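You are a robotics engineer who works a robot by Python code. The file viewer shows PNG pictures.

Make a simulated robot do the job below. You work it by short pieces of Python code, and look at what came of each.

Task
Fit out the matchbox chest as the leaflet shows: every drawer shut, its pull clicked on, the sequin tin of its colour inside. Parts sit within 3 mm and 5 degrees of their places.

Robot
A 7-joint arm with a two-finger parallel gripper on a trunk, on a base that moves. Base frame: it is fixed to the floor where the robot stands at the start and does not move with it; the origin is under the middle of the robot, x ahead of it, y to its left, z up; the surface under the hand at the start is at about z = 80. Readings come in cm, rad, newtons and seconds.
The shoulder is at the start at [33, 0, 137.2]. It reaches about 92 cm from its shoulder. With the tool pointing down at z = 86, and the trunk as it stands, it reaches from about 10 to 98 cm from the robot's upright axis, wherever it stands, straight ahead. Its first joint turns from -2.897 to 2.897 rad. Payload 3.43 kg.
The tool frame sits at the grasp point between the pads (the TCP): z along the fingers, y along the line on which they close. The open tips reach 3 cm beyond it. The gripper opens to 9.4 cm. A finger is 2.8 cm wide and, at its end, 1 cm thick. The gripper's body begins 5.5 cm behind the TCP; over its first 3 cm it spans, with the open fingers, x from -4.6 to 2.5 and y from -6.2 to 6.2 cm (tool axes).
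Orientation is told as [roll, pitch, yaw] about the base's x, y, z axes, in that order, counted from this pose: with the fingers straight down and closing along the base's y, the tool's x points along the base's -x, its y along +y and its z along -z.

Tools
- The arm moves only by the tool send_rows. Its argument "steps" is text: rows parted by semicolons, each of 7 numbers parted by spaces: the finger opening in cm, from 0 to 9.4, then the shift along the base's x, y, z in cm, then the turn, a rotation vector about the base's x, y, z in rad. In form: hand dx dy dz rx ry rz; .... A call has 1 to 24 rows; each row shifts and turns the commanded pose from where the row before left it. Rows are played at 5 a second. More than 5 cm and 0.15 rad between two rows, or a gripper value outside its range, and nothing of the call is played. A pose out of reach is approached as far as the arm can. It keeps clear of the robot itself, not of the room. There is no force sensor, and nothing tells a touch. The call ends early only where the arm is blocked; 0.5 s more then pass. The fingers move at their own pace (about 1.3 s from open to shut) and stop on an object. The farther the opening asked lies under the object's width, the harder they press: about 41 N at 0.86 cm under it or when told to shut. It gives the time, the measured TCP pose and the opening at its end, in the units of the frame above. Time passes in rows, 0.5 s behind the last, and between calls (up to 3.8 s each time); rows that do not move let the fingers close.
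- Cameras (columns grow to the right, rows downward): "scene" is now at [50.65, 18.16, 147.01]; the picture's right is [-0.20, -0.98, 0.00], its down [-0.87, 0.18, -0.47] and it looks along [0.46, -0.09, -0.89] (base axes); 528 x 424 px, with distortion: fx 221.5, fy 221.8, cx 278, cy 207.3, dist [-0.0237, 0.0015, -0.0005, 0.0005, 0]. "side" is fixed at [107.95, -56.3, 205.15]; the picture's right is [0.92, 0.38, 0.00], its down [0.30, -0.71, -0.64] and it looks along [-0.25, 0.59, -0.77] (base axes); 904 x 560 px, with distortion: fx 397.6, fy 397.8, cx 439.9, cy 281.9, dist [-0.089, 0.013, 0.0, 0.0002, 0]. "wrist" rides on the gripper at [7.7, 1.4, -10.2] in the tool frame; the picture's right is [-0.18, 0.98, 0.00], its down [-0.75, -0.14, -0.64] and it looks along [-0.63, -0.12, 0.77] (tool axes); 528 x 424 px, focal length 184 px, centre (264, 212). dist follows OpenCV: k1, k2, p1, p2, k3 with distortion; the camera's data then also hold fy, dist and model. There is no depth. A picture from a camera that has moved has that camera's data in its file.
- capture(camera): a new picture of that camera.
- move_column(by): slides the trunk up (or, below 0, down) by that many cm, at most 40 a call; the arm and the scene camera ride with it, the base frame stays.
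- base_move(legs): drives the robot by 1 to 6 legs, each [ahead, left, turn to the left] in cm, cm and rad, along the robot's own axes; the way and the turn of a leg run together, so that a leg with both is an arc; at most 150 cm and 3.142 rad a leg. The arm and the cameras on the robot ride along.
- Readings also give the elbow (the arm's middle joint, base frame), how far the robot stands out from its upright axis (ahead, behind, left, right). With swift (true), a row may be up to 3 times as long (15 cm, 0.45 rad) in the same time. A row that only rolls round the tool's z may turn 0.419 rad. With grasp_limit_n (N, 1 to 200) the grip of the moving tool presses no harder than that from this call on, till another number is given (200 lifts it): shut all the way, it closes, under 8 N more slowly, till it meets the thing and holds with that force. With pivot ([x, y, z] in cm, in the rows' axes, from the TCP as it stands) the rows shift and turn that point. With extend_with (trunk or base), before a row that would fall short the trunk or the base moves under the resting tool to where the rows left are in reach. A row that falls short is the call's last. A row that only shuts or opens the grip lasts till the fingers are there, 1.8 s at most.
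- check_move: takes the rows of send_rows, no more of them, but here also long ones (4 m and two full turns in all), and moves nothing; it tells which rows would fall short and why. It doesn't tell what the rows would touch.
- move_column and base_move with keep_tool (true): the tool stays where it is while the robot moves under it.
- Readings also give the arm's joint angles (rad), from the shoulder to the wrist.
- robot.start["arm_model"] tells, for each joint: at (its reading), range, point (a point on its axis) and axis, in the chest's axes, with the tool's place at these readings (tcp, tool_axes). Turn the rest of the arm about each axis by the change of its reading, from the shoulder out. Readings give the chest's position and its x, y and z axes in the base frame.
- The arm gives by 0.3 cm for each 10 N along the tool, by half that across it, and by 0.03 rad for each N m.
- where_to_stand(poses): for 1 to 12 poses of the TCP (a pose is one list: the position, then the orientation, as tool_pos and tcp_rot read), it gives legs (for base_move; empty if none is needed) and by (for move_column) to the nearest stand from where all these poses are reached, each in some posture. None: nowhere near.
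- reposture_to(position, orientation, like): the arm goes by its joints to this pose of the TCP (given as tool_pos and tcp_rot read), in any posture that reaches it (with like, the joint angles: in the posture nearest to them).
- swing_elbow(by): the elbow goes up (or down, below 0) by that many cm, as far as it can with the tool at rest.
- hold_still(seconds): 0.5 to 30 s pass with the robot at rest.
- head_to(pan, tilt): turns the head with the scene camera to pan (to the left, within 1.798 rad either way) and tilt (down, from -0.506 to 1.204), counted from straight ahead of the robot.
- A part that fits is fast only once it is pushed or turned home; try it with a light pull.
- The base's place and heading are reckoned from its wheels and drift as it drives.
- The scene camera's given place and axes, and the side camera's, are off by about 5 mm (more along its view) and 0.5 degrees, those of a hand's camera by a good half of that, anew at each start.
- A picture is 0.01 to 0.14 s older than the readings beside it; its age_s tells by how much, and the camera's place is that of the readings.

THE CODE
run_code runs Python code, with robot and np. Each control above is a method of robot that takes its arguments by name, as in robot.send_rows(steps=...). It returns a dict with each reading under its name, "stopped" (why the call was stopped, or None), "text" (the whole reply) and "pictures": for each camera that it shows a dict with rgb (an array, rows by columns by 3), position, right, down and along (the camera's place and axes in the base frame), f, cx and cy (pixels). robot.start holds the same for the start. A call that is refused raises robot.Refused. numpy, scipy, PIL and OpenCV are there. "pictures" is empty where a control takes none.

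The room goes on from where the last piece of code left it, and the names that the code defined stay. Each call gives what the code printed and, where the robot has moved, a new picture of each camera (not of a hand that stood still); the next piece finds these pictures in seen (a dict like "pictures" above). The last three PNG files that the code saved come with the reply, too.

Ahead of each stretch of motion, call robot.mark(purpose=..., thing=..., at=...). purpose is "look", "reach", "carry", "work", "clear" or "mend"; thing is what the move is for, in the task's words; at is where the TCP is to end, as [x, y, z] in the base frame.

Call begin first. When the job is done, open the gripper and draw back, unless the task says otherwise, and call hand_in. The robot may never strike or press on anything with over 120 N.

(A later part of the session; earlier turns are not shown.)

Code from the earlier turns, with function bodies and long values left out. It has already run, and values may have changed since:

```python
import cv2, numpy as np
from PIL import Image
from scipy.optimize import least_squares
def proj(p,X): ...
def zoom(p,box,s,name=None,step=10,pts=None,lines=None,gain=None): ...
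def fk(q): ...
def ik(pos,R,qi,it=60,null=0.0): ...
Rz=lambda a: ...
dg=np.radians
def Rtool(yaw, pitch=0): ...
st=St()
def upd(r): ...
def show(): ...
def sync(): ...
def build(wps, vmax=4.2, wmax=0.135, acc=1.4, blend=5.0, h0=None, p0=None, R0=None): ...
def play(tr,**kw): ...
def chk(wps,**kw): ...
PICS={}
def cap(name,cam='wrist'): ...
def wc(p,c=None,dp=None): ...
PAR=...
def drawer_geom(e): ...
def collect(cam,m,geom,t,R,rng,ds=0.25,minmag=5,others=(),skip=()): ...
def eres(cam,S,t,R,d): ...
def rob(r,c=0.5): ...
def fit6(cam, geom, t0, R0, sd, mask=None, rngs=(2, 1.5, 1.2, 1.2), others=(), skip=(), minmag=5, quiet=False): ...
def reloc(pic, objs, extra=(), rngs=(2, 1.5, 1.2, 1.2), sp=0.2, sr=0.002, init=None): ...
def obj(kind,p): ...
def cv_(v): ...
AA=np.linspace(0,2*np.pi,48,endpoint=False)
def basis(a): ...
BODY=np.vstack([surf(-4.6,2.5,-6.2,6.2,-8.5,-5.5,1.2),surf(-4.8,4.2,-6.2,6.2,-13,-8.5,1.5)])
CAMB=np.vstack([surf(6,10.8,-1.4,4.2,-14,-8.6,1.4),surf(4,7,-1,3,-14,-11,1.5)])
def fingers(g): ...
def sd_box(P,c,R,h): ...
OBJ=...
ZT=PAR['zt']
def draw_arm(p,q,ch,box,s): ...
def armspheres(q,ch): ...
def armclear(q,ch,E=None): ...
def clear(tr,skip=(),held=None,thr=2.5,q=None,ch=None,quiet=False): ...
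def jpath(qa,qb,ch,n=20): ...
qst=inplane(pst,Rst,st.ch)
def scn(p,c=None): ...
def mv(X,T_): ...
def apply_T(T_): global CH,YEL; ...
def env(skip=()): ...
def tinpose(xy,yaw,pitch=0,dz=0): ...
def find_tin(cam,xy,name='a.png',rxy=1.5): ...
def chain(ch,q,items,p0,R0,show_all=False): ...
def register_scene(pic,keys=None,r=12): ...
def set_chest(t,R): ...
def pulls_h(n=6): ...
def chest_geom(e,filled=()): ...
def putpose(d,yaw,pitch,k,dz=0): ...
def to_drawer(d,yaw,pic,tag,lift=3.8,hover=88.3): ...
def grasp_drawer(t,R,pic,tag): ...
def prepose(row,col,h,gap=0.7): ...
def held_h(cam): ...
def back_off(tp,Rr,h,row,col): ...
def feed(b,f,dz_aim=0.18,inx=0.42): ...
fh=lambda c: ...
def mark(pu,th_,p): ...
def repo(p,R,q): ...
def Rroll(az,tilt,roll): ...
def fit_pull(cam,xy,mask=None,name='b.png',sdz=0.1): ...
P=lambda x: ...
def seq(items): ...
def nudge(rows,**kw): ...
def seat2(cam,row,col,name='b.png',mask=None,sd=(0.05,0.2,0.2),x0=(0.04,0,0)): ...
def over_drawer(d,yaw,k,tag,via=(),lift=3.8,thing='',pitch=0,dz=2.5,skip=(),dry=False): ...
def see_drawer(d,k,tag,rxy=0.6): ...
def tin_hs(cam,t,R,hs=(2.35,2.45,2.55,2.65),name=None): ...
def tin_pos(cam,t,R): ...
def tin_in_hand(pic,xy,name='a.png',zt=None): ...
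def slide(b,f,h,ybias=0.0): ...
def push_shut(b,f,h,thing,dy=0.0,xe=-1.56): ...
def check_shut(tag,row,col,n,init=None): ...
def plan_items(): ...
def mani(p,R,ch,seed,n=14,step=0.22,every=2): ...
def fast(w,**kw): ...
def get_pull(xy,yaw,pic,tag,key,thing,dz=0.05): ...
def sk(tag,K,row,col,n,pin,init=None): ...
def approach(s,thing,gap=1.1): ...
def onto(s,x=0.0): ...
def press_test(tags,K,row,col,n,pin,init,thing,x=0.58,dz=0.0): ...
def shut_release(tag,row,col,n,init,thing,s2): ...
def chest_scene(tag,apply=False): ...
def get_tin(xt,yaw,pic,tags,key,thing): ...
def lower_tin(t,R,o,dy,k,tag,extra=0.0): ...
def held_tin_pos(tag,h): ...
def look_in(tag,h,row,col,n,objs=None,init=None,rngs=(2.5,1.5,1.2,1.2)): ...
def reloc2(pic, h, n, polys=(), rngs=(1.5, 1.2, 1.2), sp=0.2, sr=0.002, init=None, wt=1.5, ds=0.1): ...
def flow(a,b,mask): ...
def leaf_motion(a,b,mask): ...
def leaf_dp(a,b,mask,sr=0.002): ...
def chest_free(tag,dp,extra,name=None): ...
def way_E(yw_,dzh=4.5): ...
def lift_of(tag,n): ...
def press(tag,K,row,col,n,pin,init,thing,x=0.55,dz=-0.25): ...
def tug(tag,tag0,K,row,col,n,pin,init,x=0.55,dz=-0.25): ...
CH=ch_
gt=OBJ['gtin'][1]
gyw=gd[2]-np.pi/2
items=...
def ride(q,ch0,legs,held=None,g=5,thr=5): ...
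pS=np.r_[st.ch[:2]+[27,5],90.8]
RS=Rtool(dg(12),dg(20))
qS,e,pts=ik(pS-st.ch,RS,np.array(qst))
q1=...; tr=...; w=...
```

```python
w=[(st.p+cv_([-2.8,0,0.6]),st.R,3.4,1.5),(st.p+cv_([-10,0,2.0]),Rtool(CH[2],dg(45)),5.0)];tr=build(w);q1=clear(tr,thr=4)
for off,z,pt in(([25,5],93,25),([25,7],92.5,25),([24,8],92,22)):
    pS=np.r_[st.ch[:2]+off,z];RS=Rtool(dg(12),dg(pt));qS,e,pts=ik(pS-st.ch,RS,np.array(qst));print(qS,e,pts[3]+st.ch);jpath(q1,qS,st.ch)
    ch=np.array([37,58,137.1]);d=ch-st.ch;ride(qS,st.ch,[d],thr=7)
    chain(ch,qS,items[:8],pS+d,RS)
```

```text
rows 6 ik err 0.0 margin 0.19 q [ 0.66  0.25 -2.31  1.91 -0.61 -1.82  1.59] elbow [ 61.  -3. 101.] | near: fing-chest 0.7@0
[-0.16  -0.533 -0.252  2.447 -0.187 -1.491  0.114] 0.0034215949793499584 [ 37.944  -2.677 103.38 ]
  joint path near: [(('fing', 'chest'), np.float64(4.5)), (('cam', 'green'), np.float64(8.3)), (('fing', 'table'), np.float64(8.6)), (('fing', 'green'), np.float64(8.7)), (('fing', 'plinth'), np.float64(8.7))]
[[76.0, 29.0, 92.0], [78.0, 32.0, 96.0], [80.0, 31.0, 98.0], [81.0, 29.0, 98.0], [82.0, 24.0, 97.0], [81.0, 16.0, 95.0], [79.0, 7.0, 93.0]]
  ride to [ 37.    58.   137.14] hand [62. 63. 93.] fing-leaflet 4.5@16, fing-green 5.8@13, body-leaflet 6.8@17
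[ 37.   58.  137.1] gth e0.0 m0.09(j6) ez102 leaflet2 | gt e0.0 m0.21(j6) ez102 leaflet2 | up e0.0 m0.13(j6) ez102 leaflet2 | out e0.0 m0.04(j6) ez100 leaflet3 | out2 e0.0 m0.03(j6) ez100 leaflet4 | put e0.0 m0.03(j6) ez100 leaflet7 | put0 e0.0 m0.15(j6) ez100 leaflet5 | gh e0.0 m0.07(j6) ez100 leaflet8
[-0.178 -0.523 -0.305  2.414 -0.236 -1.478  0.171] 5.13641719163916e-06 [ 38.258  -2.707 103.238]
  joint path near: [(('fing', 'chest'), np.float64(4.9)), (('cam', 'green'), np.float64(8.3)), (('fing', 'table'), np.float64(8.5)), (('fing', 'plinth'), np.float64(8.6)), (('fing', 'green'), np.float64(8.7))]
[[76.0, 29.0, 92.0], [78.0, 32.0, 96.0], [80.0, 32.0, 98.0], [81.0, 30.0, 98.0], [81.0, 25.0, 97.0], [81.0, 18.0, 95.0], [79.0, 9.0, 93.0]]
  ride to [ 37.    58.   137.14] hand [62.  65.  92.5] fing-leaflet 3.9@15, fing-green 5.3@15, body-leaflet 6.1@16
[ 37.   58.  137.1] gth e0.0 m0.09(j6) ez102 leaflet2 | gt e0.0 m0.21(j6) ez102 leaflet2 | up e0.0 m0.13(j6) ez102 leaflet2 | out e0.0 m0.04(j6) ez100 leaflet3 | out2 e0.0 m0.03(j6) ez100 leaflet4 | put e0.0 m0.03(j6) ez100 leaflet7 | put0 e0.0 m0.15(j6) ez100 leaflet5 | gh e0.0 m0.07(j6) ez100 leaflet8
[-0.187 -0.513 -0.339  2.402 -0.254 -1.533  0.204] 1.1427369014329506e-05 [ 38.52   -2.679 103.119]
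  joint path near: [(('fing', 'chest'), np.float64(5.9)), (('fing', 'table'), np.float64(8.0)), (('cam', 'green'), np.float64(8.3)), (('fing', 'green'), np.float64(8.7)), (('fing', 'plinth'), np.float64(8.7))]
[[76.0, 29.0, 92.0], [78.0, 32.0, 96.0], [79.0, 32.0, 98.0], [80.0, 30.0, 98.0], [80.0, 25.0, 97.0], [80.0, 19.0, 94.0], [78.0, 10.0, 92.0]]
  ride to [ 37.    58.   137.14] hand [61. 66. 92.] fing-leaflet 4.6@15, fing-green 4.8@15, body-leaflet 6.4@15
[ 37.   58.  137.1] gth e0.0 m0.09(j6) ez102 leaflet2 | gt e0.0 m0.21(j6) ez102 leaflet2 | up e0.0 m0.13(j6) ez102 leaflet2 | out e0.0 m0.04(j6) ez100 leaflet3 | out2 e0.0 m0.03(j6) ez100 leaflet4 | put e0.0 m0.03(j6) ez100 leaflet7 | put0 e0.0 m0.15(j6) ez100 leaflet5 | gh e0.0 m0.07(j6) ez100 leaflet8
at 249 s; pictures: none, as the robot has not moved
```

```python
def drive(ch_to):
    a=np.arctan2(st.r['chest axes'][0][1],st.r['chest axes'][0][0]);a=-abs(a) if st.r['robot x, y, heading'][2]<0 else abs(a)
    legs=[];c=st.ch[:2].copy()
    for t in ch_to: d=Rz(-a)[:2,:2]@(np.array(t[:2],float)-c);legs.append([round(float(d[0]),2),round(float(d[1]),2),0]);c=np.array(t[:2],float)
    print('  legs',legs);r=robot.base_move(legs=legs);upd(r);sync();show();print(r['stopped']);return r
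pS=np.r_[st.ch[:2]+[25,6],92.5];RS=Rtool(dg(12),dg(24));qS,e,pts=ik(pS-st.ch,RS,np.array(qst))
mark('clear','pull for the pink drawer',w[-1][0]);play(tr)
jpath(st.q,qS,st.ch)
mark('reach','green sequin tin',tinpose(gt,gyw)[0])
repo(pS,RS,qS)
ride(st.q,st.ch,[np.array([37,58,137.1])-st.ch],thr=7)
```

```text
t 251.1 stop None tcp [75.82 28.77 92.43] rpy [0.003, -0.784, -0.057] gap 5.3 err [-0.199 -0.063  0.018] [0.002 0.001 0.004] 
  q [ 0.707  0.23  -2.367  1.911 -0.639 -1.808  1.567] elbow [59.83, -2.8, 100.3] chest [ 53.65  -1.09 137.16] base [20.57, -0.62, -0.023]
  joint path near: [(('fing', 'chest'), np.float64(4.8)), (('fing', 'green'), np.float64(8.1)), (('fing', 'table'), np.float64(8.5)), (('fing', 'plinth'), np.float64(8.6)), (('cam', 'green'), np.float64(8.9))]
[[75.0, 29.0, 93.0], [78.0, 32.0, 96.0], [79.0, 32.0, 98.0], [81.0, 29.0, 98.0], [81.0, 24.0, 97.0], [81.0, 17.0, 94.0], [79.0, 8.0, 93.0]]
None
t 256.1 stop None tcp [78.68  4.97 92.51] rpy [0.004, -0.419, 0.209] gap 4.98 err [0. 0. 0.] [0. 0. 0.] 
  q [-0.159 -0.522 -0.297  2.428 -0.206 -1.504  0.127] elbow [38.24, -2.15, 103.21] chest [ 53.65  -1.19 137.15] base [20.57, -0.62, -0.023]
  ride to [ 37.    58.   137.15] hand [61.8 64.6 92.6] fing-leaflet 4.4@15, fing-green 5.4@15, body-leaflet 6.5@16
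at 256 s; pictures: scene, wrist, side
```

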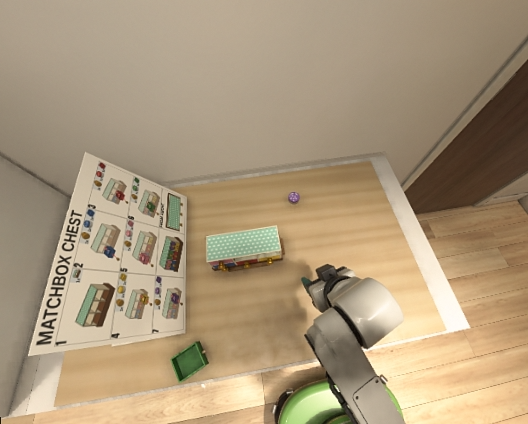

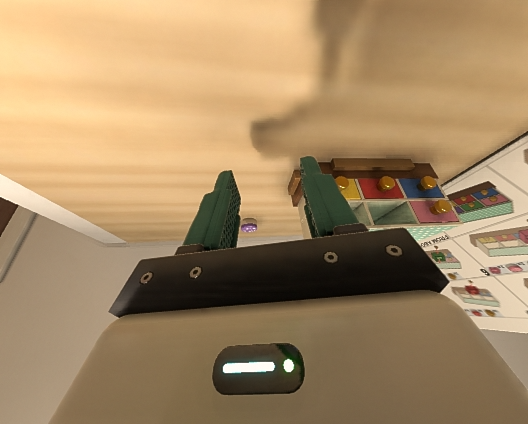

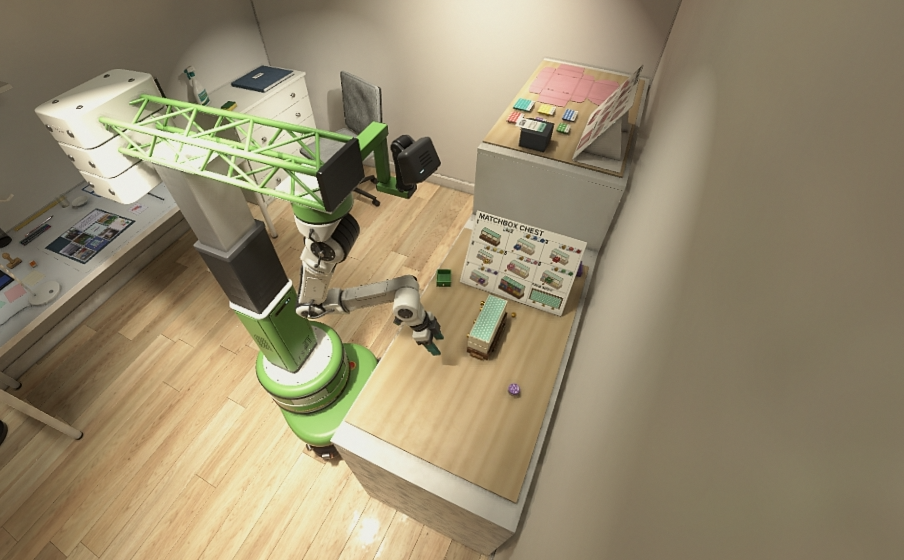

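```python
drive([[37,58]])
cap('s105','scene');cap('w105')
c=scn(PICS['s105']);im=zoom(c,(130,90,480,390),3,None,step=0,gain=0.8)
def draw_env(c,box,s,name,keys=None,gain=0.8):
    L_=[]
    for k,(t,R,h) in env().items():
        if keys and k not in keys: continue
        if k in('wall',): continue
        V=np.array([[a,b,c_] for a in(-1,1) for b in(-1,1) for c_ in(-1,1)])*h@R.T+t
        for i in range(8):
            for j in range(i):
                if bin(i^j).count('1')==1:
                    P=np.linspace(V[i],V[j],12);ok=((P-c['position'])@c['along']>3)&(P[:,2]>79)
                    if ok.sum()>1:
                        u=proj(c,P[ok]);L_+=[(u[n],u[n+1]) for n in range(len(u)-1) if np.abs(u[n:n+2]).max()<1500]
    zoom(c,box,s,name,step=0,lines=L_,gain=gain)
draw_env(c,(130,90,480,390),3,'a.png')
```

```text
legs [[-17.77, 58.86, 0]]
t 260.8 stop None tcp [61.55 63.56 92.43] rpy [0.003, -0.419, 0.211] gap 4.98 err [0. 0. 0.] [0. 0. 0.] 
  q [-0.159 -0.52  -0.295  2.426 -0.206 -1.504  0.127] elbow [21.19, 56.57, 103.06] chest [ 36.55  57.35 137.15] base [3.58, 57.71, -0.017]
None
at 261 s; pictures: scene, wrist, side, a.png
```

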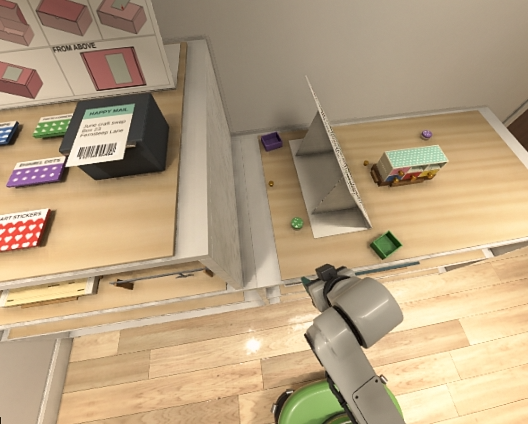

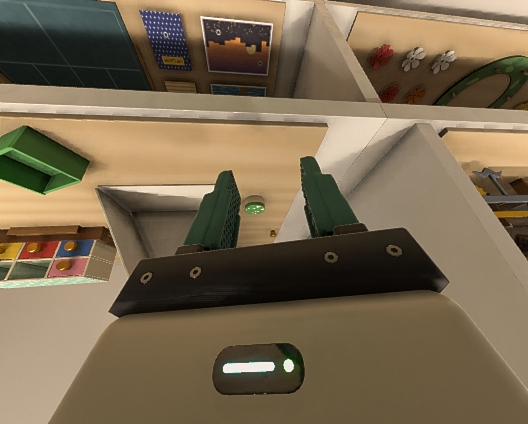

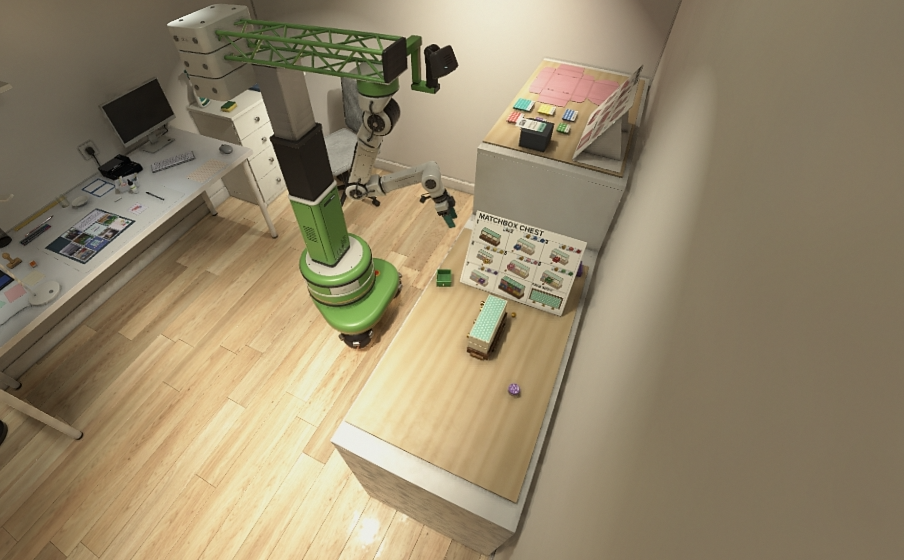

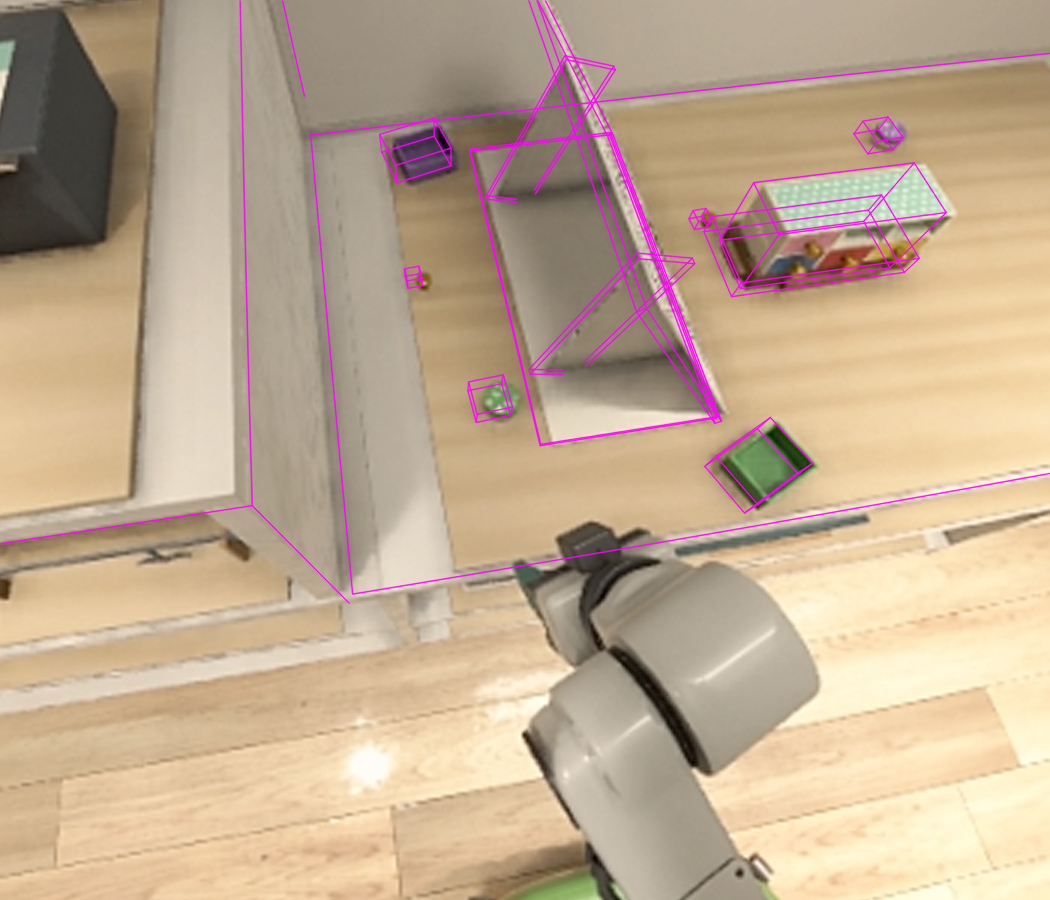

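```python
register_scene(PICS['s105'])
Z0=np.zeros((424,528),bool)
def multi(c,objs,x0=(0,0,0),rngs=(2,1.5,1.2,1.2),m=None):
    x=np.array(x0,float);m=Z0 if m is None else m
    po=lambda o,v:(mv(o[1],v),Rz(v[2])@o[2])
    for rng in rngs:
        ds=[collect(c,m,o[0],*po(o,x),rng,ds=0.3) for o in objs]
        s=least_squares(lambda v:np.r_[np.concatenate([rob(eres(c,o[0][0],*po(o,v),d))/0.7 for o,d in zip(objs,ds)]),v/[1,1,0.02]],x,x_scale=[1,1,0.02]);x=s.x
    print('  multi',x[:2],np.degrees(x[2]),[(len(d[0]),round(float(np.median(np.abs(eres(c,o[0][0],*po(o,x),d)))),2)) for o,d in zip(objs,ds)]);return x
x=multi(c,[obj('c',CH),obj('d',OBJ['green'][1])]);apply_T(x)
for k in('purple','green'):
    p=OBJ[k][1];t,R_=fit6(c,drawer_geom(PAR),np.r_[p[:2],ZT],Rz(p[2]),[.5,.5,.02,.001,.001,.03],Z0,rngs=(2,1.5,1.2))
draw_env(c,(240,60,460,280),4.6,'a.png')
cam=wc(PICS['w105']);xg=find_tin(cam,OBJ['gtin'][1],name='b.png');print(OBJ['gtin'])
reloc(PICS['w105'],[obj('c',CH),obj('d',OBJ['green'][1])],lambda c:pulls_h(4),rngs=(3,2,1.5,1.2),sp=0.3,sr=0.004)
cam=wc(PICS['w105']);draw_env(cam,(0,100,330,300),3.3,'c.png');xg=find_tin(cam,OBJ['gtin'][1],name=None)
```

```text
T by pulls [-0.425 -1.054  0.013] 2 [ 0.3 -0.1 -0.3  0. ]
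  fit6 d [ 0.017 -0.041  0.007] [-0.033 -0.015 -0.611] sd [0.017 0.028 0.02 ] [0.055 0.055 0.101] n 1191 med 0.27
  multi [ 0.082 -0.01 ] -0.994131073636775 [(791, 0.29), (174, 0.24)]
  fit6 d [ 0.421  0.696 -0.001] [0.005 0.005 0.217] sd [0.033 0.041 0.02 ] [0.057 0.057 0.794] n 294 med 0.34
  fit6 d [ 0.076  0.007 -0.002] [ 0.     0.003 -0.003] sd [0.03  0.023 0.02 ] [0.057 0.057 0.562] n 260 med 0.34
  tin [79.792 62.262  1.86 ] 0.41618695631098257
('t', array([81.344, 63.182]))
  reloc [-0.126 -0.089 -0.   ] [ 0.18  -0.066  0.117] sd [0.025 0.037 0.039] [(833, 0.22), (189, 0.09)]
  tcp in chest [-29.645  41.004  11.807] rpy [  0.431 -24.182  15.66 ]
  tin [79.715 62.24   1.86 ] 0.39951604092637055
at 261 s; pictures: a.png, b.png, c.png
```

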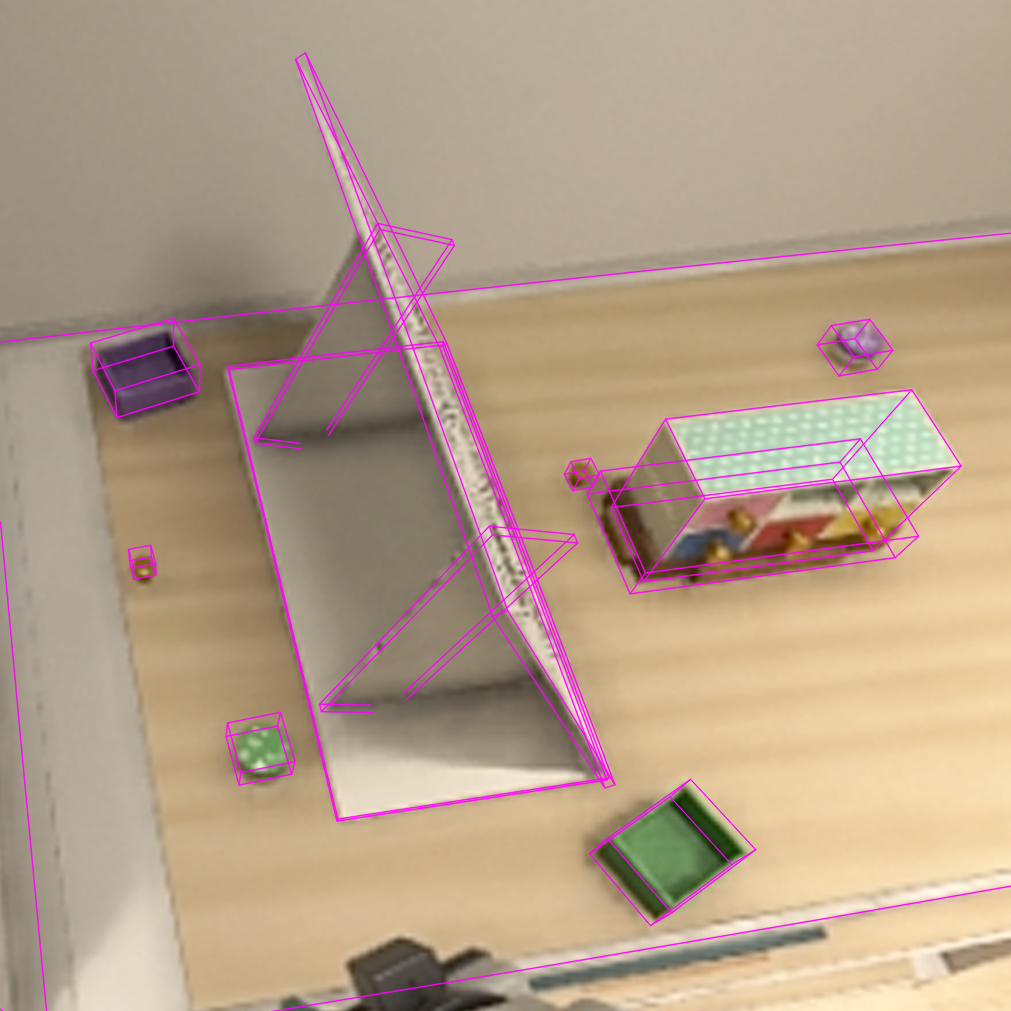

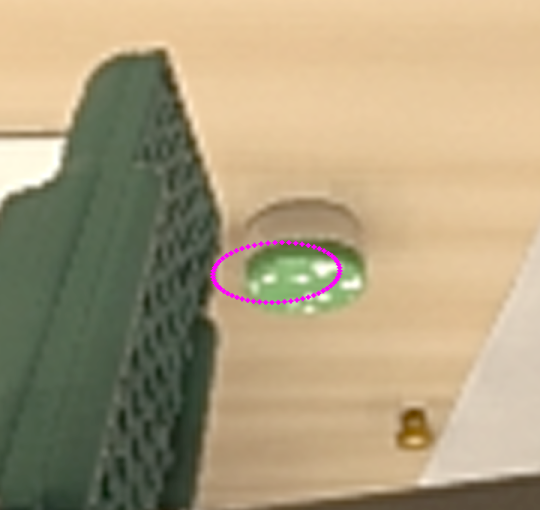

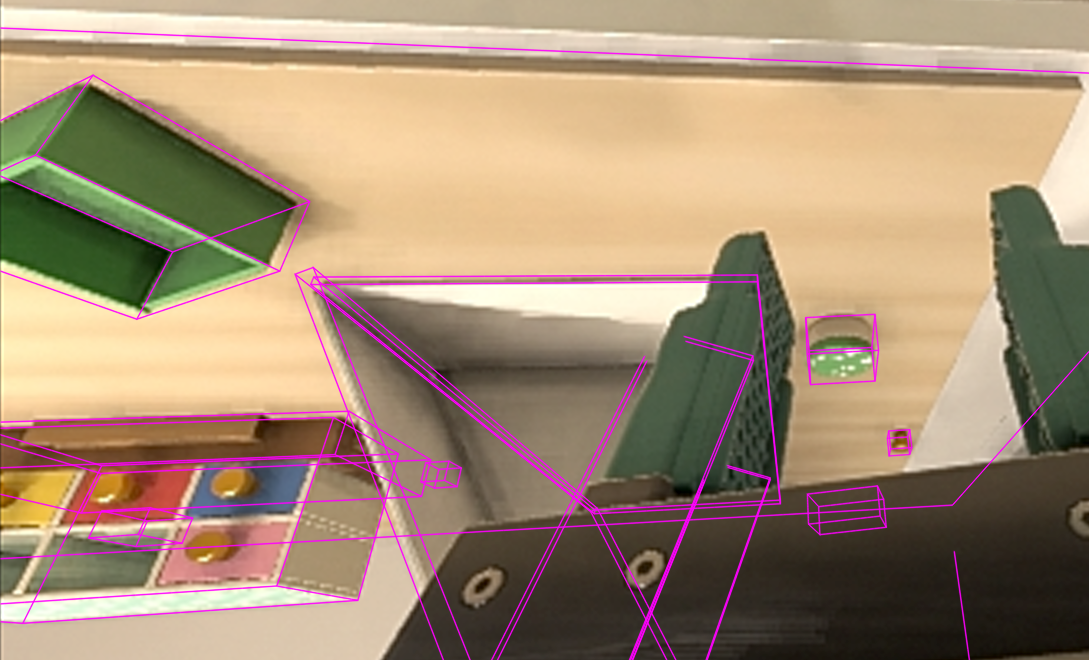

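```python
gt=OBJ['gtin'][1].copy();gd=OBJ['green'][1].copy();gyw=gd[2]-np.pi/2
ph,Rh=tinpose(gt,gyw,0,3.6)
w=[(ph+[-7,0.8,1.3],Rtool(dg(17),dg(8)),5.0,5),(ph,Rh,5.0)];tr=build(w,acc=1.1);q=clear(tr,thr=4);chk(w+[(*tinpose(gt,gyw),5.0,0)]);clear(build(w+[(*tinpose(gt,gyw),5.0,0)]),thr=4,skip=('gtin','table'))
```

```text
rows 9 ik err 0.0 margin 0.11 q [-0.1   0.23 -0.2   1.67  0.05 -1.89 -0.03] elbow [ 49.  59. 102.] | near: arm-leaflet 1.8@5, fing-gtin 2.4@8, body-leaflet 3.1@5, fing-prop1 3.7@8, body-prop1 3.7@8, arm-cabinet 6.6@8
9 rows; every row is in reach
  my ik [-0.1   0.22 -0.21  1.58  0.05 -1.79 -0.03] 0.0 elbow [ 48.  59. 102.] lowest 100
  rows 9 ik err 0.0 margin 0.12 q [-0.1   0.22 -0.21  1.58  0.05 -1.79 -0.03] elbow [ 48.  59. 102.] | near: fing-leafbase 1.0@8, arm-leaflet 1.8@4, fing-prop1 2.6@8, body-prop1 2.6@8, body-leaflet 3.2@5, arm-cabinet 6.6@8, arm-prop1 7.0@8
at 261 s; pictures: scene, wrist, side
```

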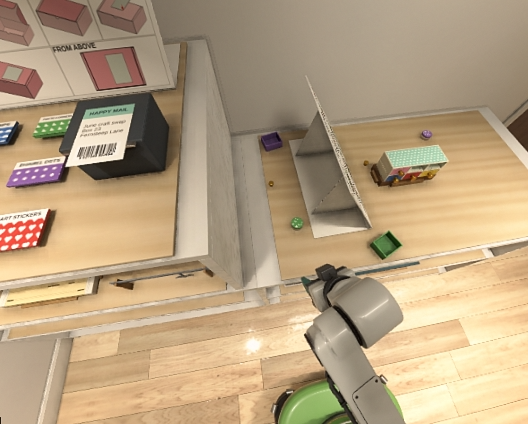

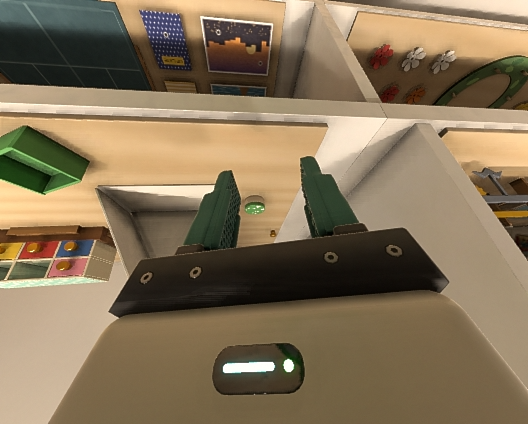

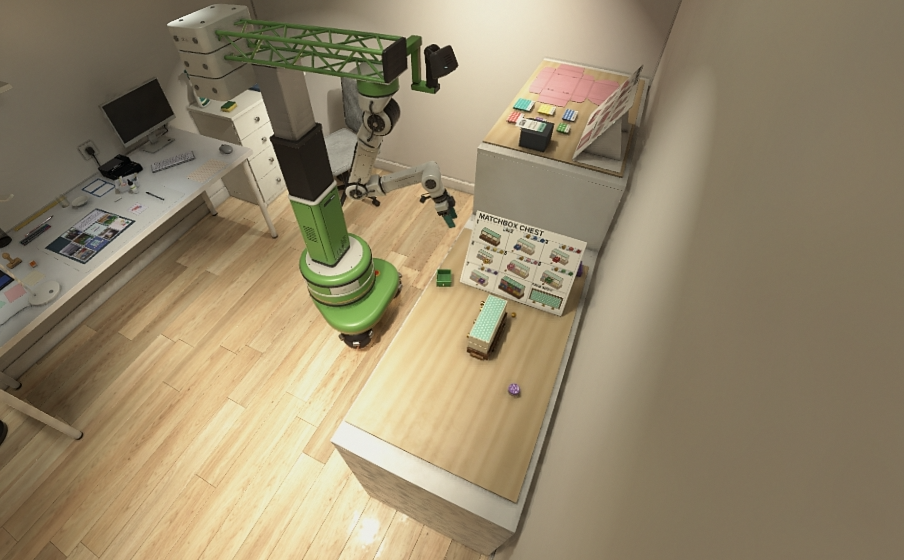

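```python
c=scn(PICS['s105']);p,R,pts,ax=fk(st.q);wv=pts[5]+st.ch;a6=ax[5];print(wv,a6)
im=draw_arm(c,st.q,st.ch,(285,250,425,390),7)
b_=basis(a6)
for s_,col in((5.0,(0,255,0)),(6.0,(0,0,255))):
    P_=wv+a6*s_+4.3*(np.outer(np.cos(AA),b_[1])+np.outer(np.sin(AA),b_[2]))
    for u,v in proj(c,P_): cv2.circle(im,(int((u-285+.5)*7),int((v-250+.5)*7)),2,col,-1)
Image.fromarray(im).save('a.png')
```

```text
[ 53.291  61.895 111.308] [ 0.338 -0.94   0.049]
at 261 s; pictures: a.png
```

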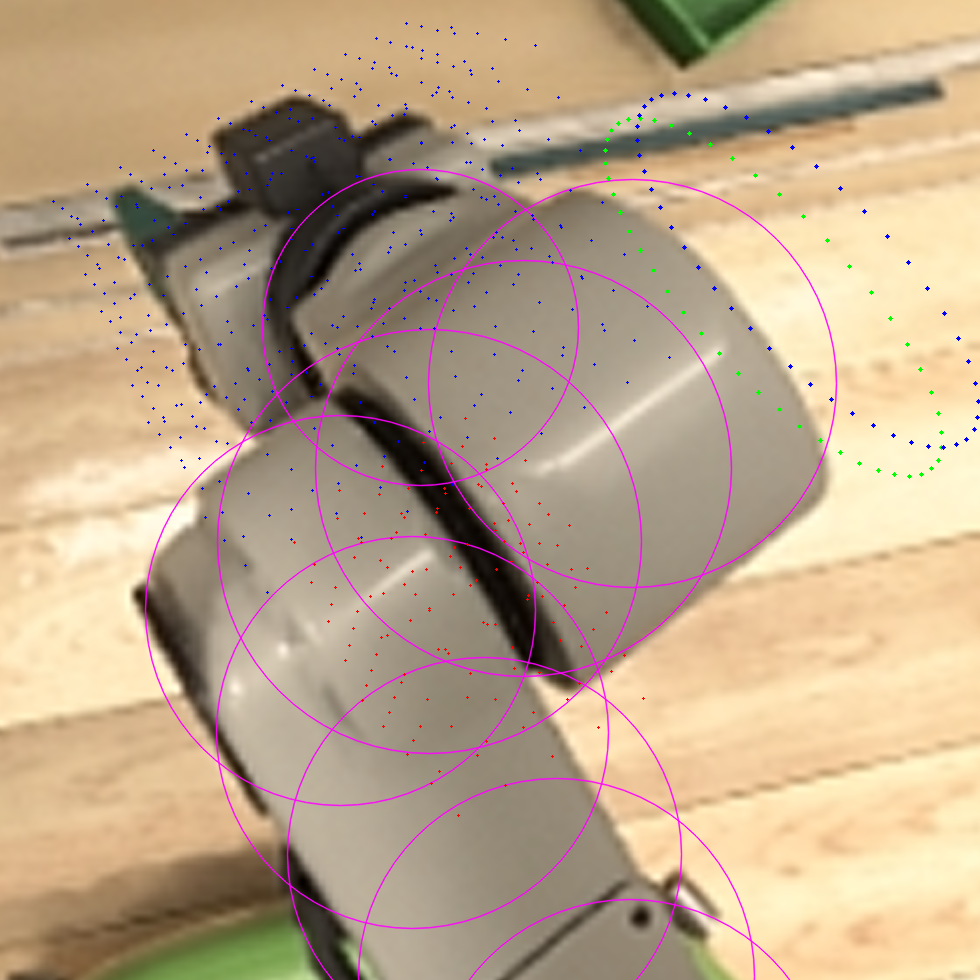

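```python
mark('reach','green sequin tin',tinpose(gt,gyw)[0]);play(tr)
cap('w106');cam=wc(PICS['w106']);xt=find_tin(cam,gt,rxy=0.9);print(armclear(st.q,st.ch))
```

```text
t 263.0 stop None tcp [81.1  63.13 88.47] rpy [0.001, 0.004, 0.348] gap 4.98 err [-0.244 -0.052  0.13 ] [-0.     0.004 -0.002] 
  q [-0.103  0.232 -0.223  1.674  0.056 -1.902 -0.026] elbow [48.14, 59.39, 102.25] chest [ 36.61  57.36 137.01] base [3.59, 57.68, -0.017]
  tin [80.731 62.995  1.86 ] 0.1117422611405651
('leaflet', np.float64(2.6))
at 263 s; pictures: scene, wrist, side, a.png
```

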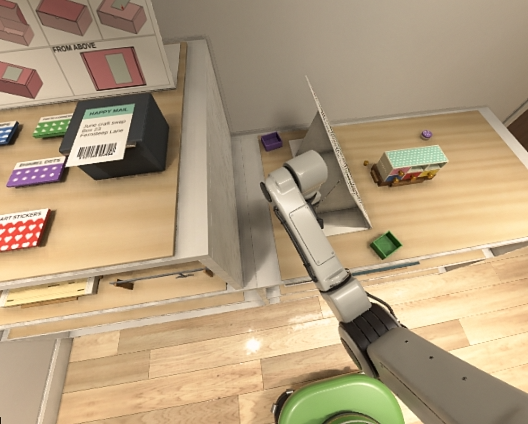

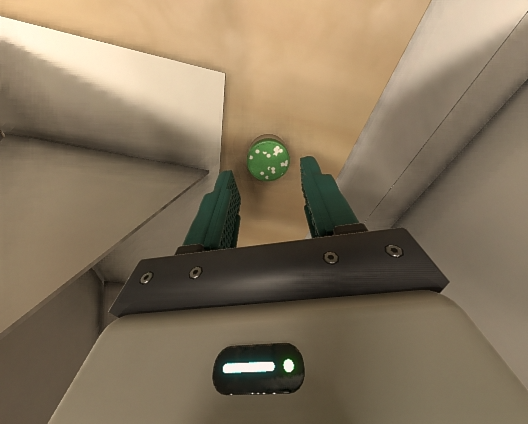

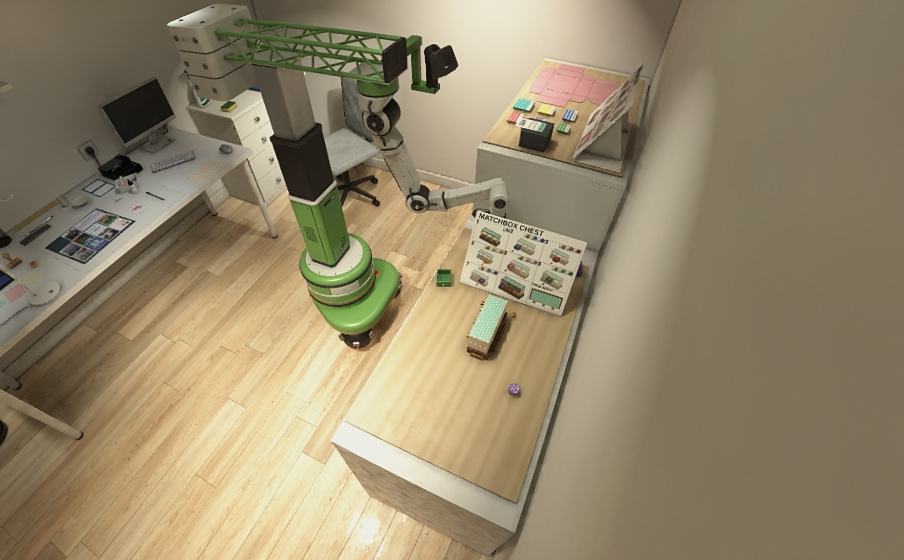

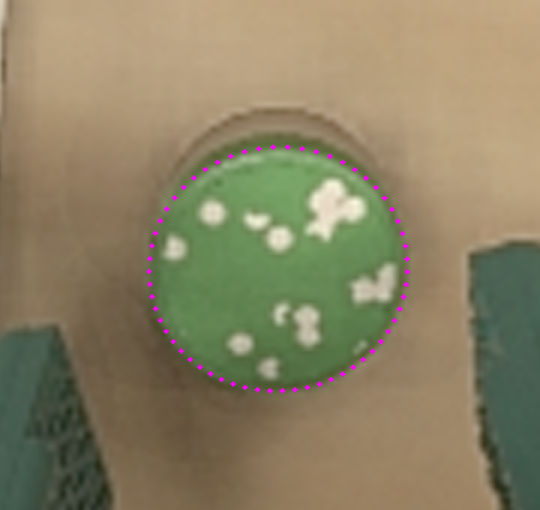

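```python
KG=get_tin(xt,gyw,PICS['w106'],('w107','w108'),'gtin','green sequin tin');print(st.p,wc(PICS['w108'])['tp'])
via=[(np.array([67,63,88.4]),Rtool(gyw),0,5),(np.array([65,50,89.0]),Rtool(gyw),0,5)]
over_drawer(gd,gyw,KG,'w109',via=via,lift=3.0,dry=True)
pp,Rp=putpose(gd,gyw,0,KG,2.5);clear(build([(st.p+[0,0,3],st.R,0,2.5)]+via+[(pp+[0,0,1.9],Rp,0,1.5),(pp,Rp,0)]),thr=5);
```

```text
t 264.5 stop None tcp [80.94 63.27 84.73] rpy [0.001, 0.006, 0.348] gap 4.92 err [-0.107  0.08   0.014] [-0.001  0.006 -0.002] 
  q [-0.103  0.213 -0.227  1.587  0.051 -1.799 -0.026] elbow [47.54, 59.11, 101.56] chest [ 36.61  57.36 137.01] base [3.59, 57.68, -0.017]
  tin top in tool [ 0.129 -0.084  1.963] 0.14604417405030104
t 266.3 stop None tcp [80.92 63.25 84.76] rpy [-0.002, 0.003, 0.346] gap 3.66 err [-0.127  0.06   0.044] [-0.003  0.002 -0.004] 
  q [-0.103  0.209 -0.227  1.592  0.047 -1.796 -0.026] elbow [47.87, 59.08, 101.69] chest [ 36.62  57.36 137.01] base [3.59, 57.68, -0.017]
  tin top in tool [ 0.09  -0.017  1.989] 0.1294012398468925
[81.047 63.19  84.716] [80.911 63.188 84.718]
  rows 14 ik err 0.0 margin 0.01 q [ 0.16  0.01  0.2   1.93 -0.   -1.94 -0.71] elbow [ 40.  56. 100.] | near: held-green -0.4@13, held-table 0.6@0, fing-green 0.8@13, arm-leaflet 1.4@3, fing-table 1.9@0, body-leaflet 1.9@6
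14 rows; every row is in reach
  my ik [ 0.16  0.01  0.2   1.93 -0.   -1.94 -0.71] 0.0 elbow [ 40.  56. 100.] lowest 100
  rows 13 ik err 0.0 margin 0.01 q [ 0.16  0.01  0.2   1.93 -0.   -1.94 -0.71] elbow [ 40.  56. 100.] | near: fing-green 0.8@12, arm-leaflet 1.5@2, fing-table 2.0@0, body-leaflet 2.1@6, fing-leafbase 2.7@0, body-prop1 3.0@0, fing-prop1 4.5@0, fing-leaflet 4.9@12, arm-cabinet 6.6@0, arm-prop1 7.4@0
at 266 s; pictures: scene, wrist, side, b.png, a.png
```

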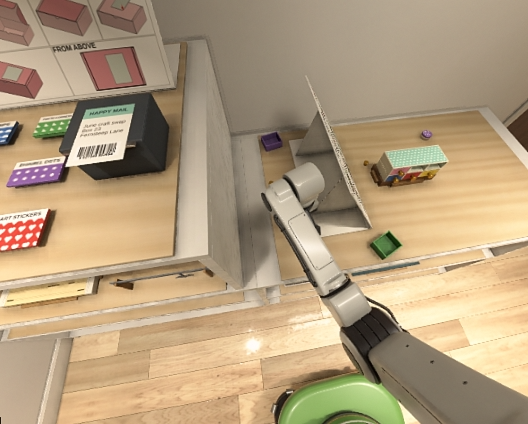

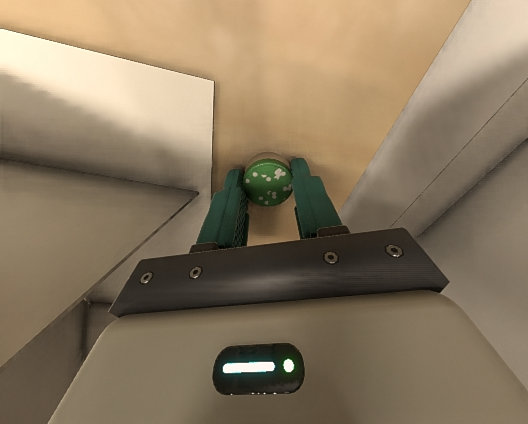

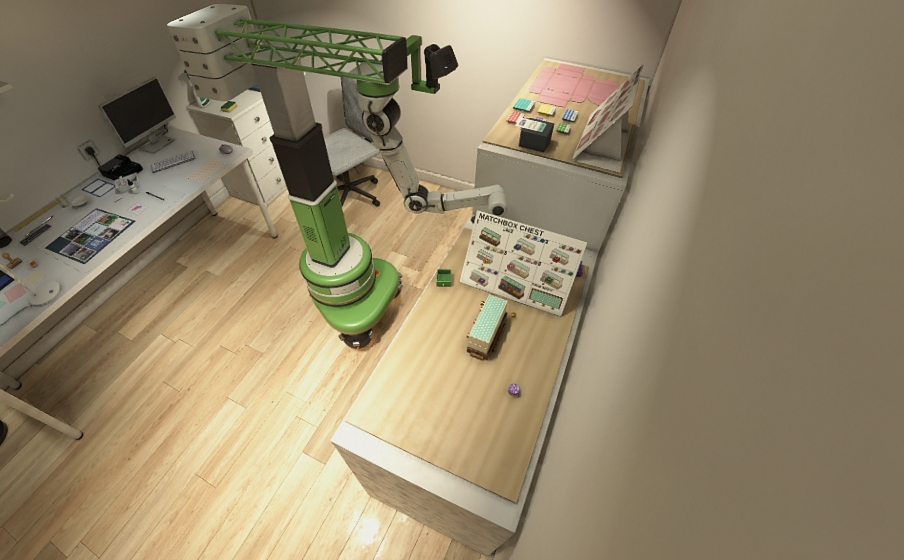

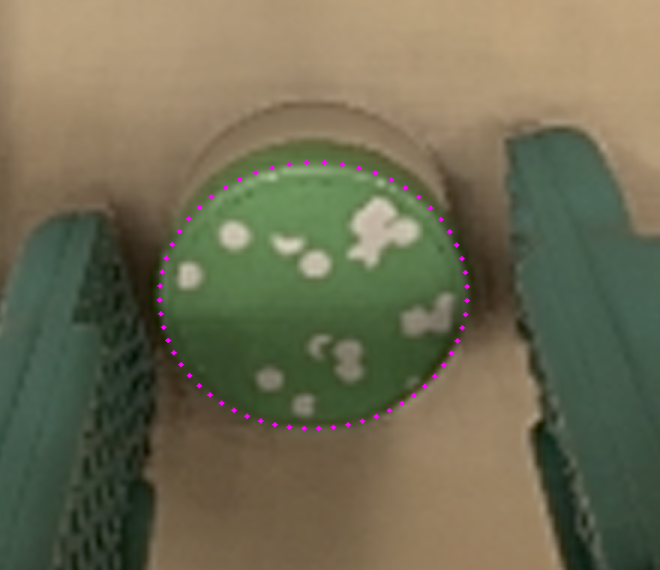

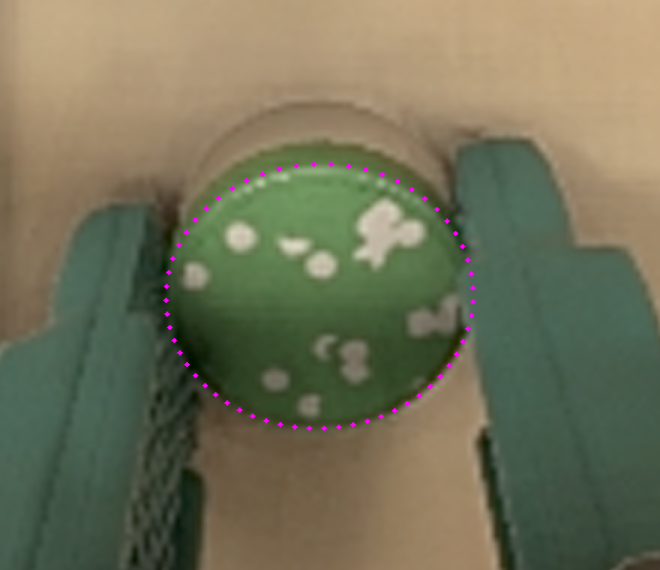

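```python
via=[(np.array([68,64.3,88.2]),Rtool(gyw,dg(7)),0,5),(np.array([65,51,89.0]),Rtool(gyw,dg(8)),0,5)]
clear(build([(st.p+[0,0.4,3],st.R,0,2.5)]+via+[(pp+[0,0,1.9],Rp,0,1.5),(pp,Rp,0)]),thr=4)
tg_,Rg_,o,dy=over_drawer(gd+[0.1,0.08,0],gyw,KG,'w109',via=via,lift=3.0,thing='green sequin tin')
```

```text
rows 13 ik err 0.0 margin 0.02 q [ 0.1   0.01  0.26  1.93 -0.   -1.94 -0.71] elbow [ 40.  56. 100.] | near: fing-green 0.8@12, arm-leaflet 1.9@2, fing-table 2.0@0, fing-leafbase 2.8@0, body-leaflet 3.0@5, body-prop1 3.1@0, arm-cabinet 6.3@1, arm-prop1 7.5@0
  rows 14 ik err 0.0 margin 0.02 q [ 0.1   0.01  0.25  1.93 -0.   -1.94 -0.71] elbow [ 40.  56. 100.] | near: held-green -0.4@13, held-table 0.6@0, fing-green 0.8@13, arm-leaflet 1.7@2, fing-table 1.9@0
t 269.3 stop None tcp [68.12 38.67 87.6 ] rpy [0.003, -0.001, 0.35] gap 3.66 err [-0.114 -0.048 -0.078] [0.003 0.    0.   ] 
  q [ 0.126  0.012  0.218  1.92   0.002 -1.934 -0.71 ] elbow [40.73, 55.82, 100.3] chest [ 36.61  57.35 137.01] base [3.58, 57.68, -0.017]
fit [67.864 38.492  1.924 80.64   6.773  5.769  2.969] n 116 med 0.15 p80 0.3
  yaw deg 110.23
  fit6 d [-0.039 -0.045 -0.158] [ 0.001 -0.003 -0.059] sd [0.011 0.011 0.035] [0.056 0.057 0.176] n 144 med 0.12
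  drawer [67.919 38.47  80.481] 110.16925433955697 tin top in drawer [ 0.046 -0.173  5.11 ] yaw off 0.15718427393046283
at 269 s; pictures: scene, wrist, side, a.png
```

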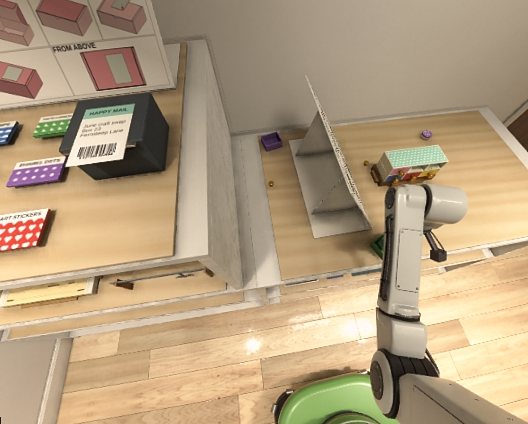

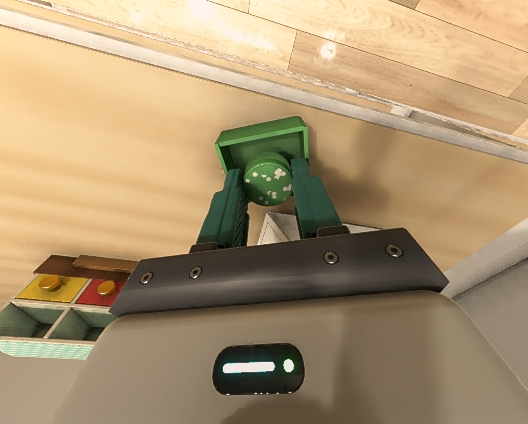

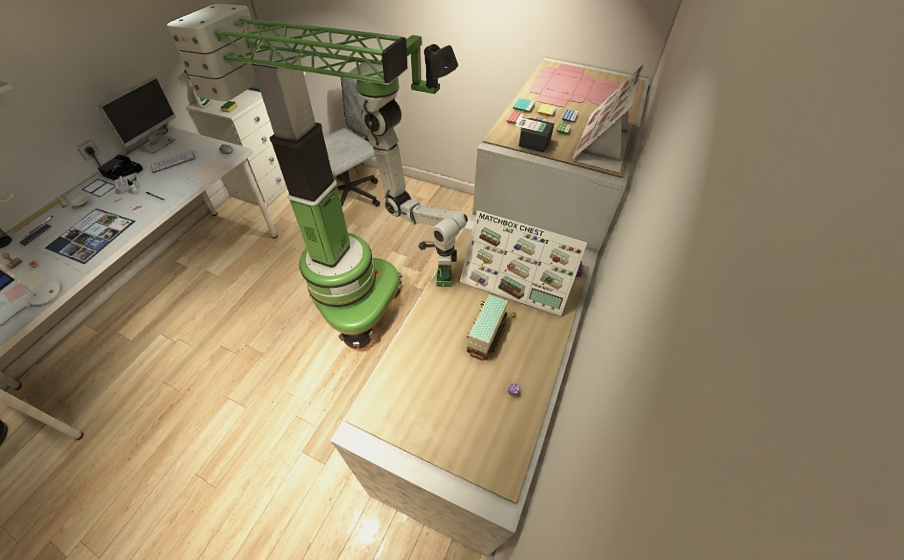

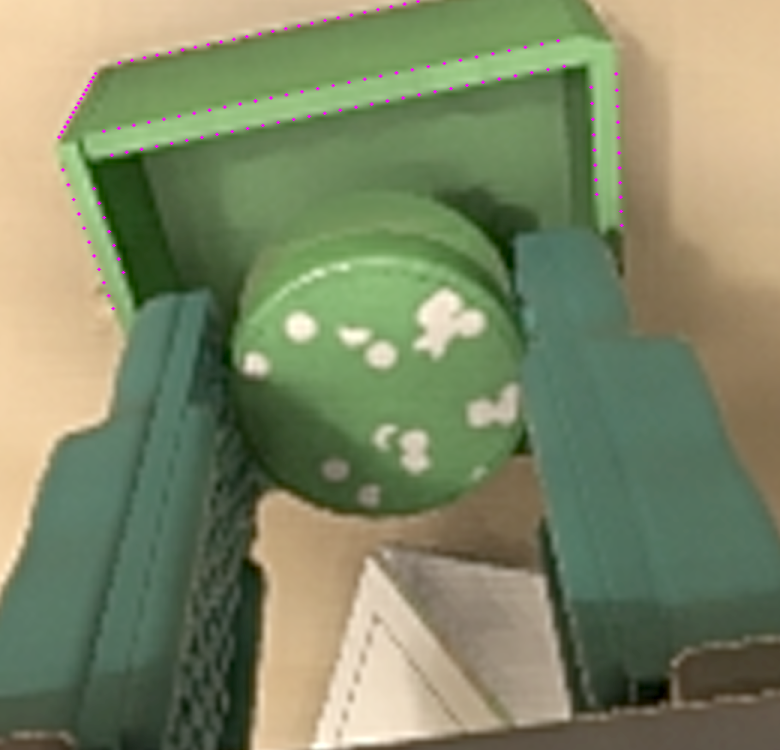

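```python
KG=np.array([0.04,-0.02,2.07]);cam=wc(PICS['w109']);o=Rg_.T@(cam['tp']+cam['tR']@KG-tg_);print(o)
tg_,Rg_,o=lower_tin(tg_,Rg_,o,dy,KG,'w110',extra=0.02)
```

```text
[ 0.043 -0.224  5.029]
  lower 2.62 shift [-0.196 -0.117  0.   ]
t 270.6 stop None tcp [67.98 38.46 85.12] rpy [0.001, -0.001, 0.35] gap 3.66 err [-0.059 -0.141  0.06 ] [ 0.001 -0.001 -0.002] 
  q [ 0.127 -0.007  0.218  1.864  0.005 -1.855 -0.712] elbow [39.82, 56.11, 99.99] chest [ 36.61  57.36 137.02] base [3.58, 57.68, -0.017]
  fit6 d [-0.128 -0.134  0.068] [ 0.    -0.004  0.07 ] sd [0.011 0.011 0.02 ] [0.055 0.057 0.169] n 146 med 0.15
  tin top in drawer (by grip) [0.019 0.132 2.427]
  tin in drawer [0.01  0.081] 0.18
at 271 s; pictures: scene, wrist, side, a.png
```

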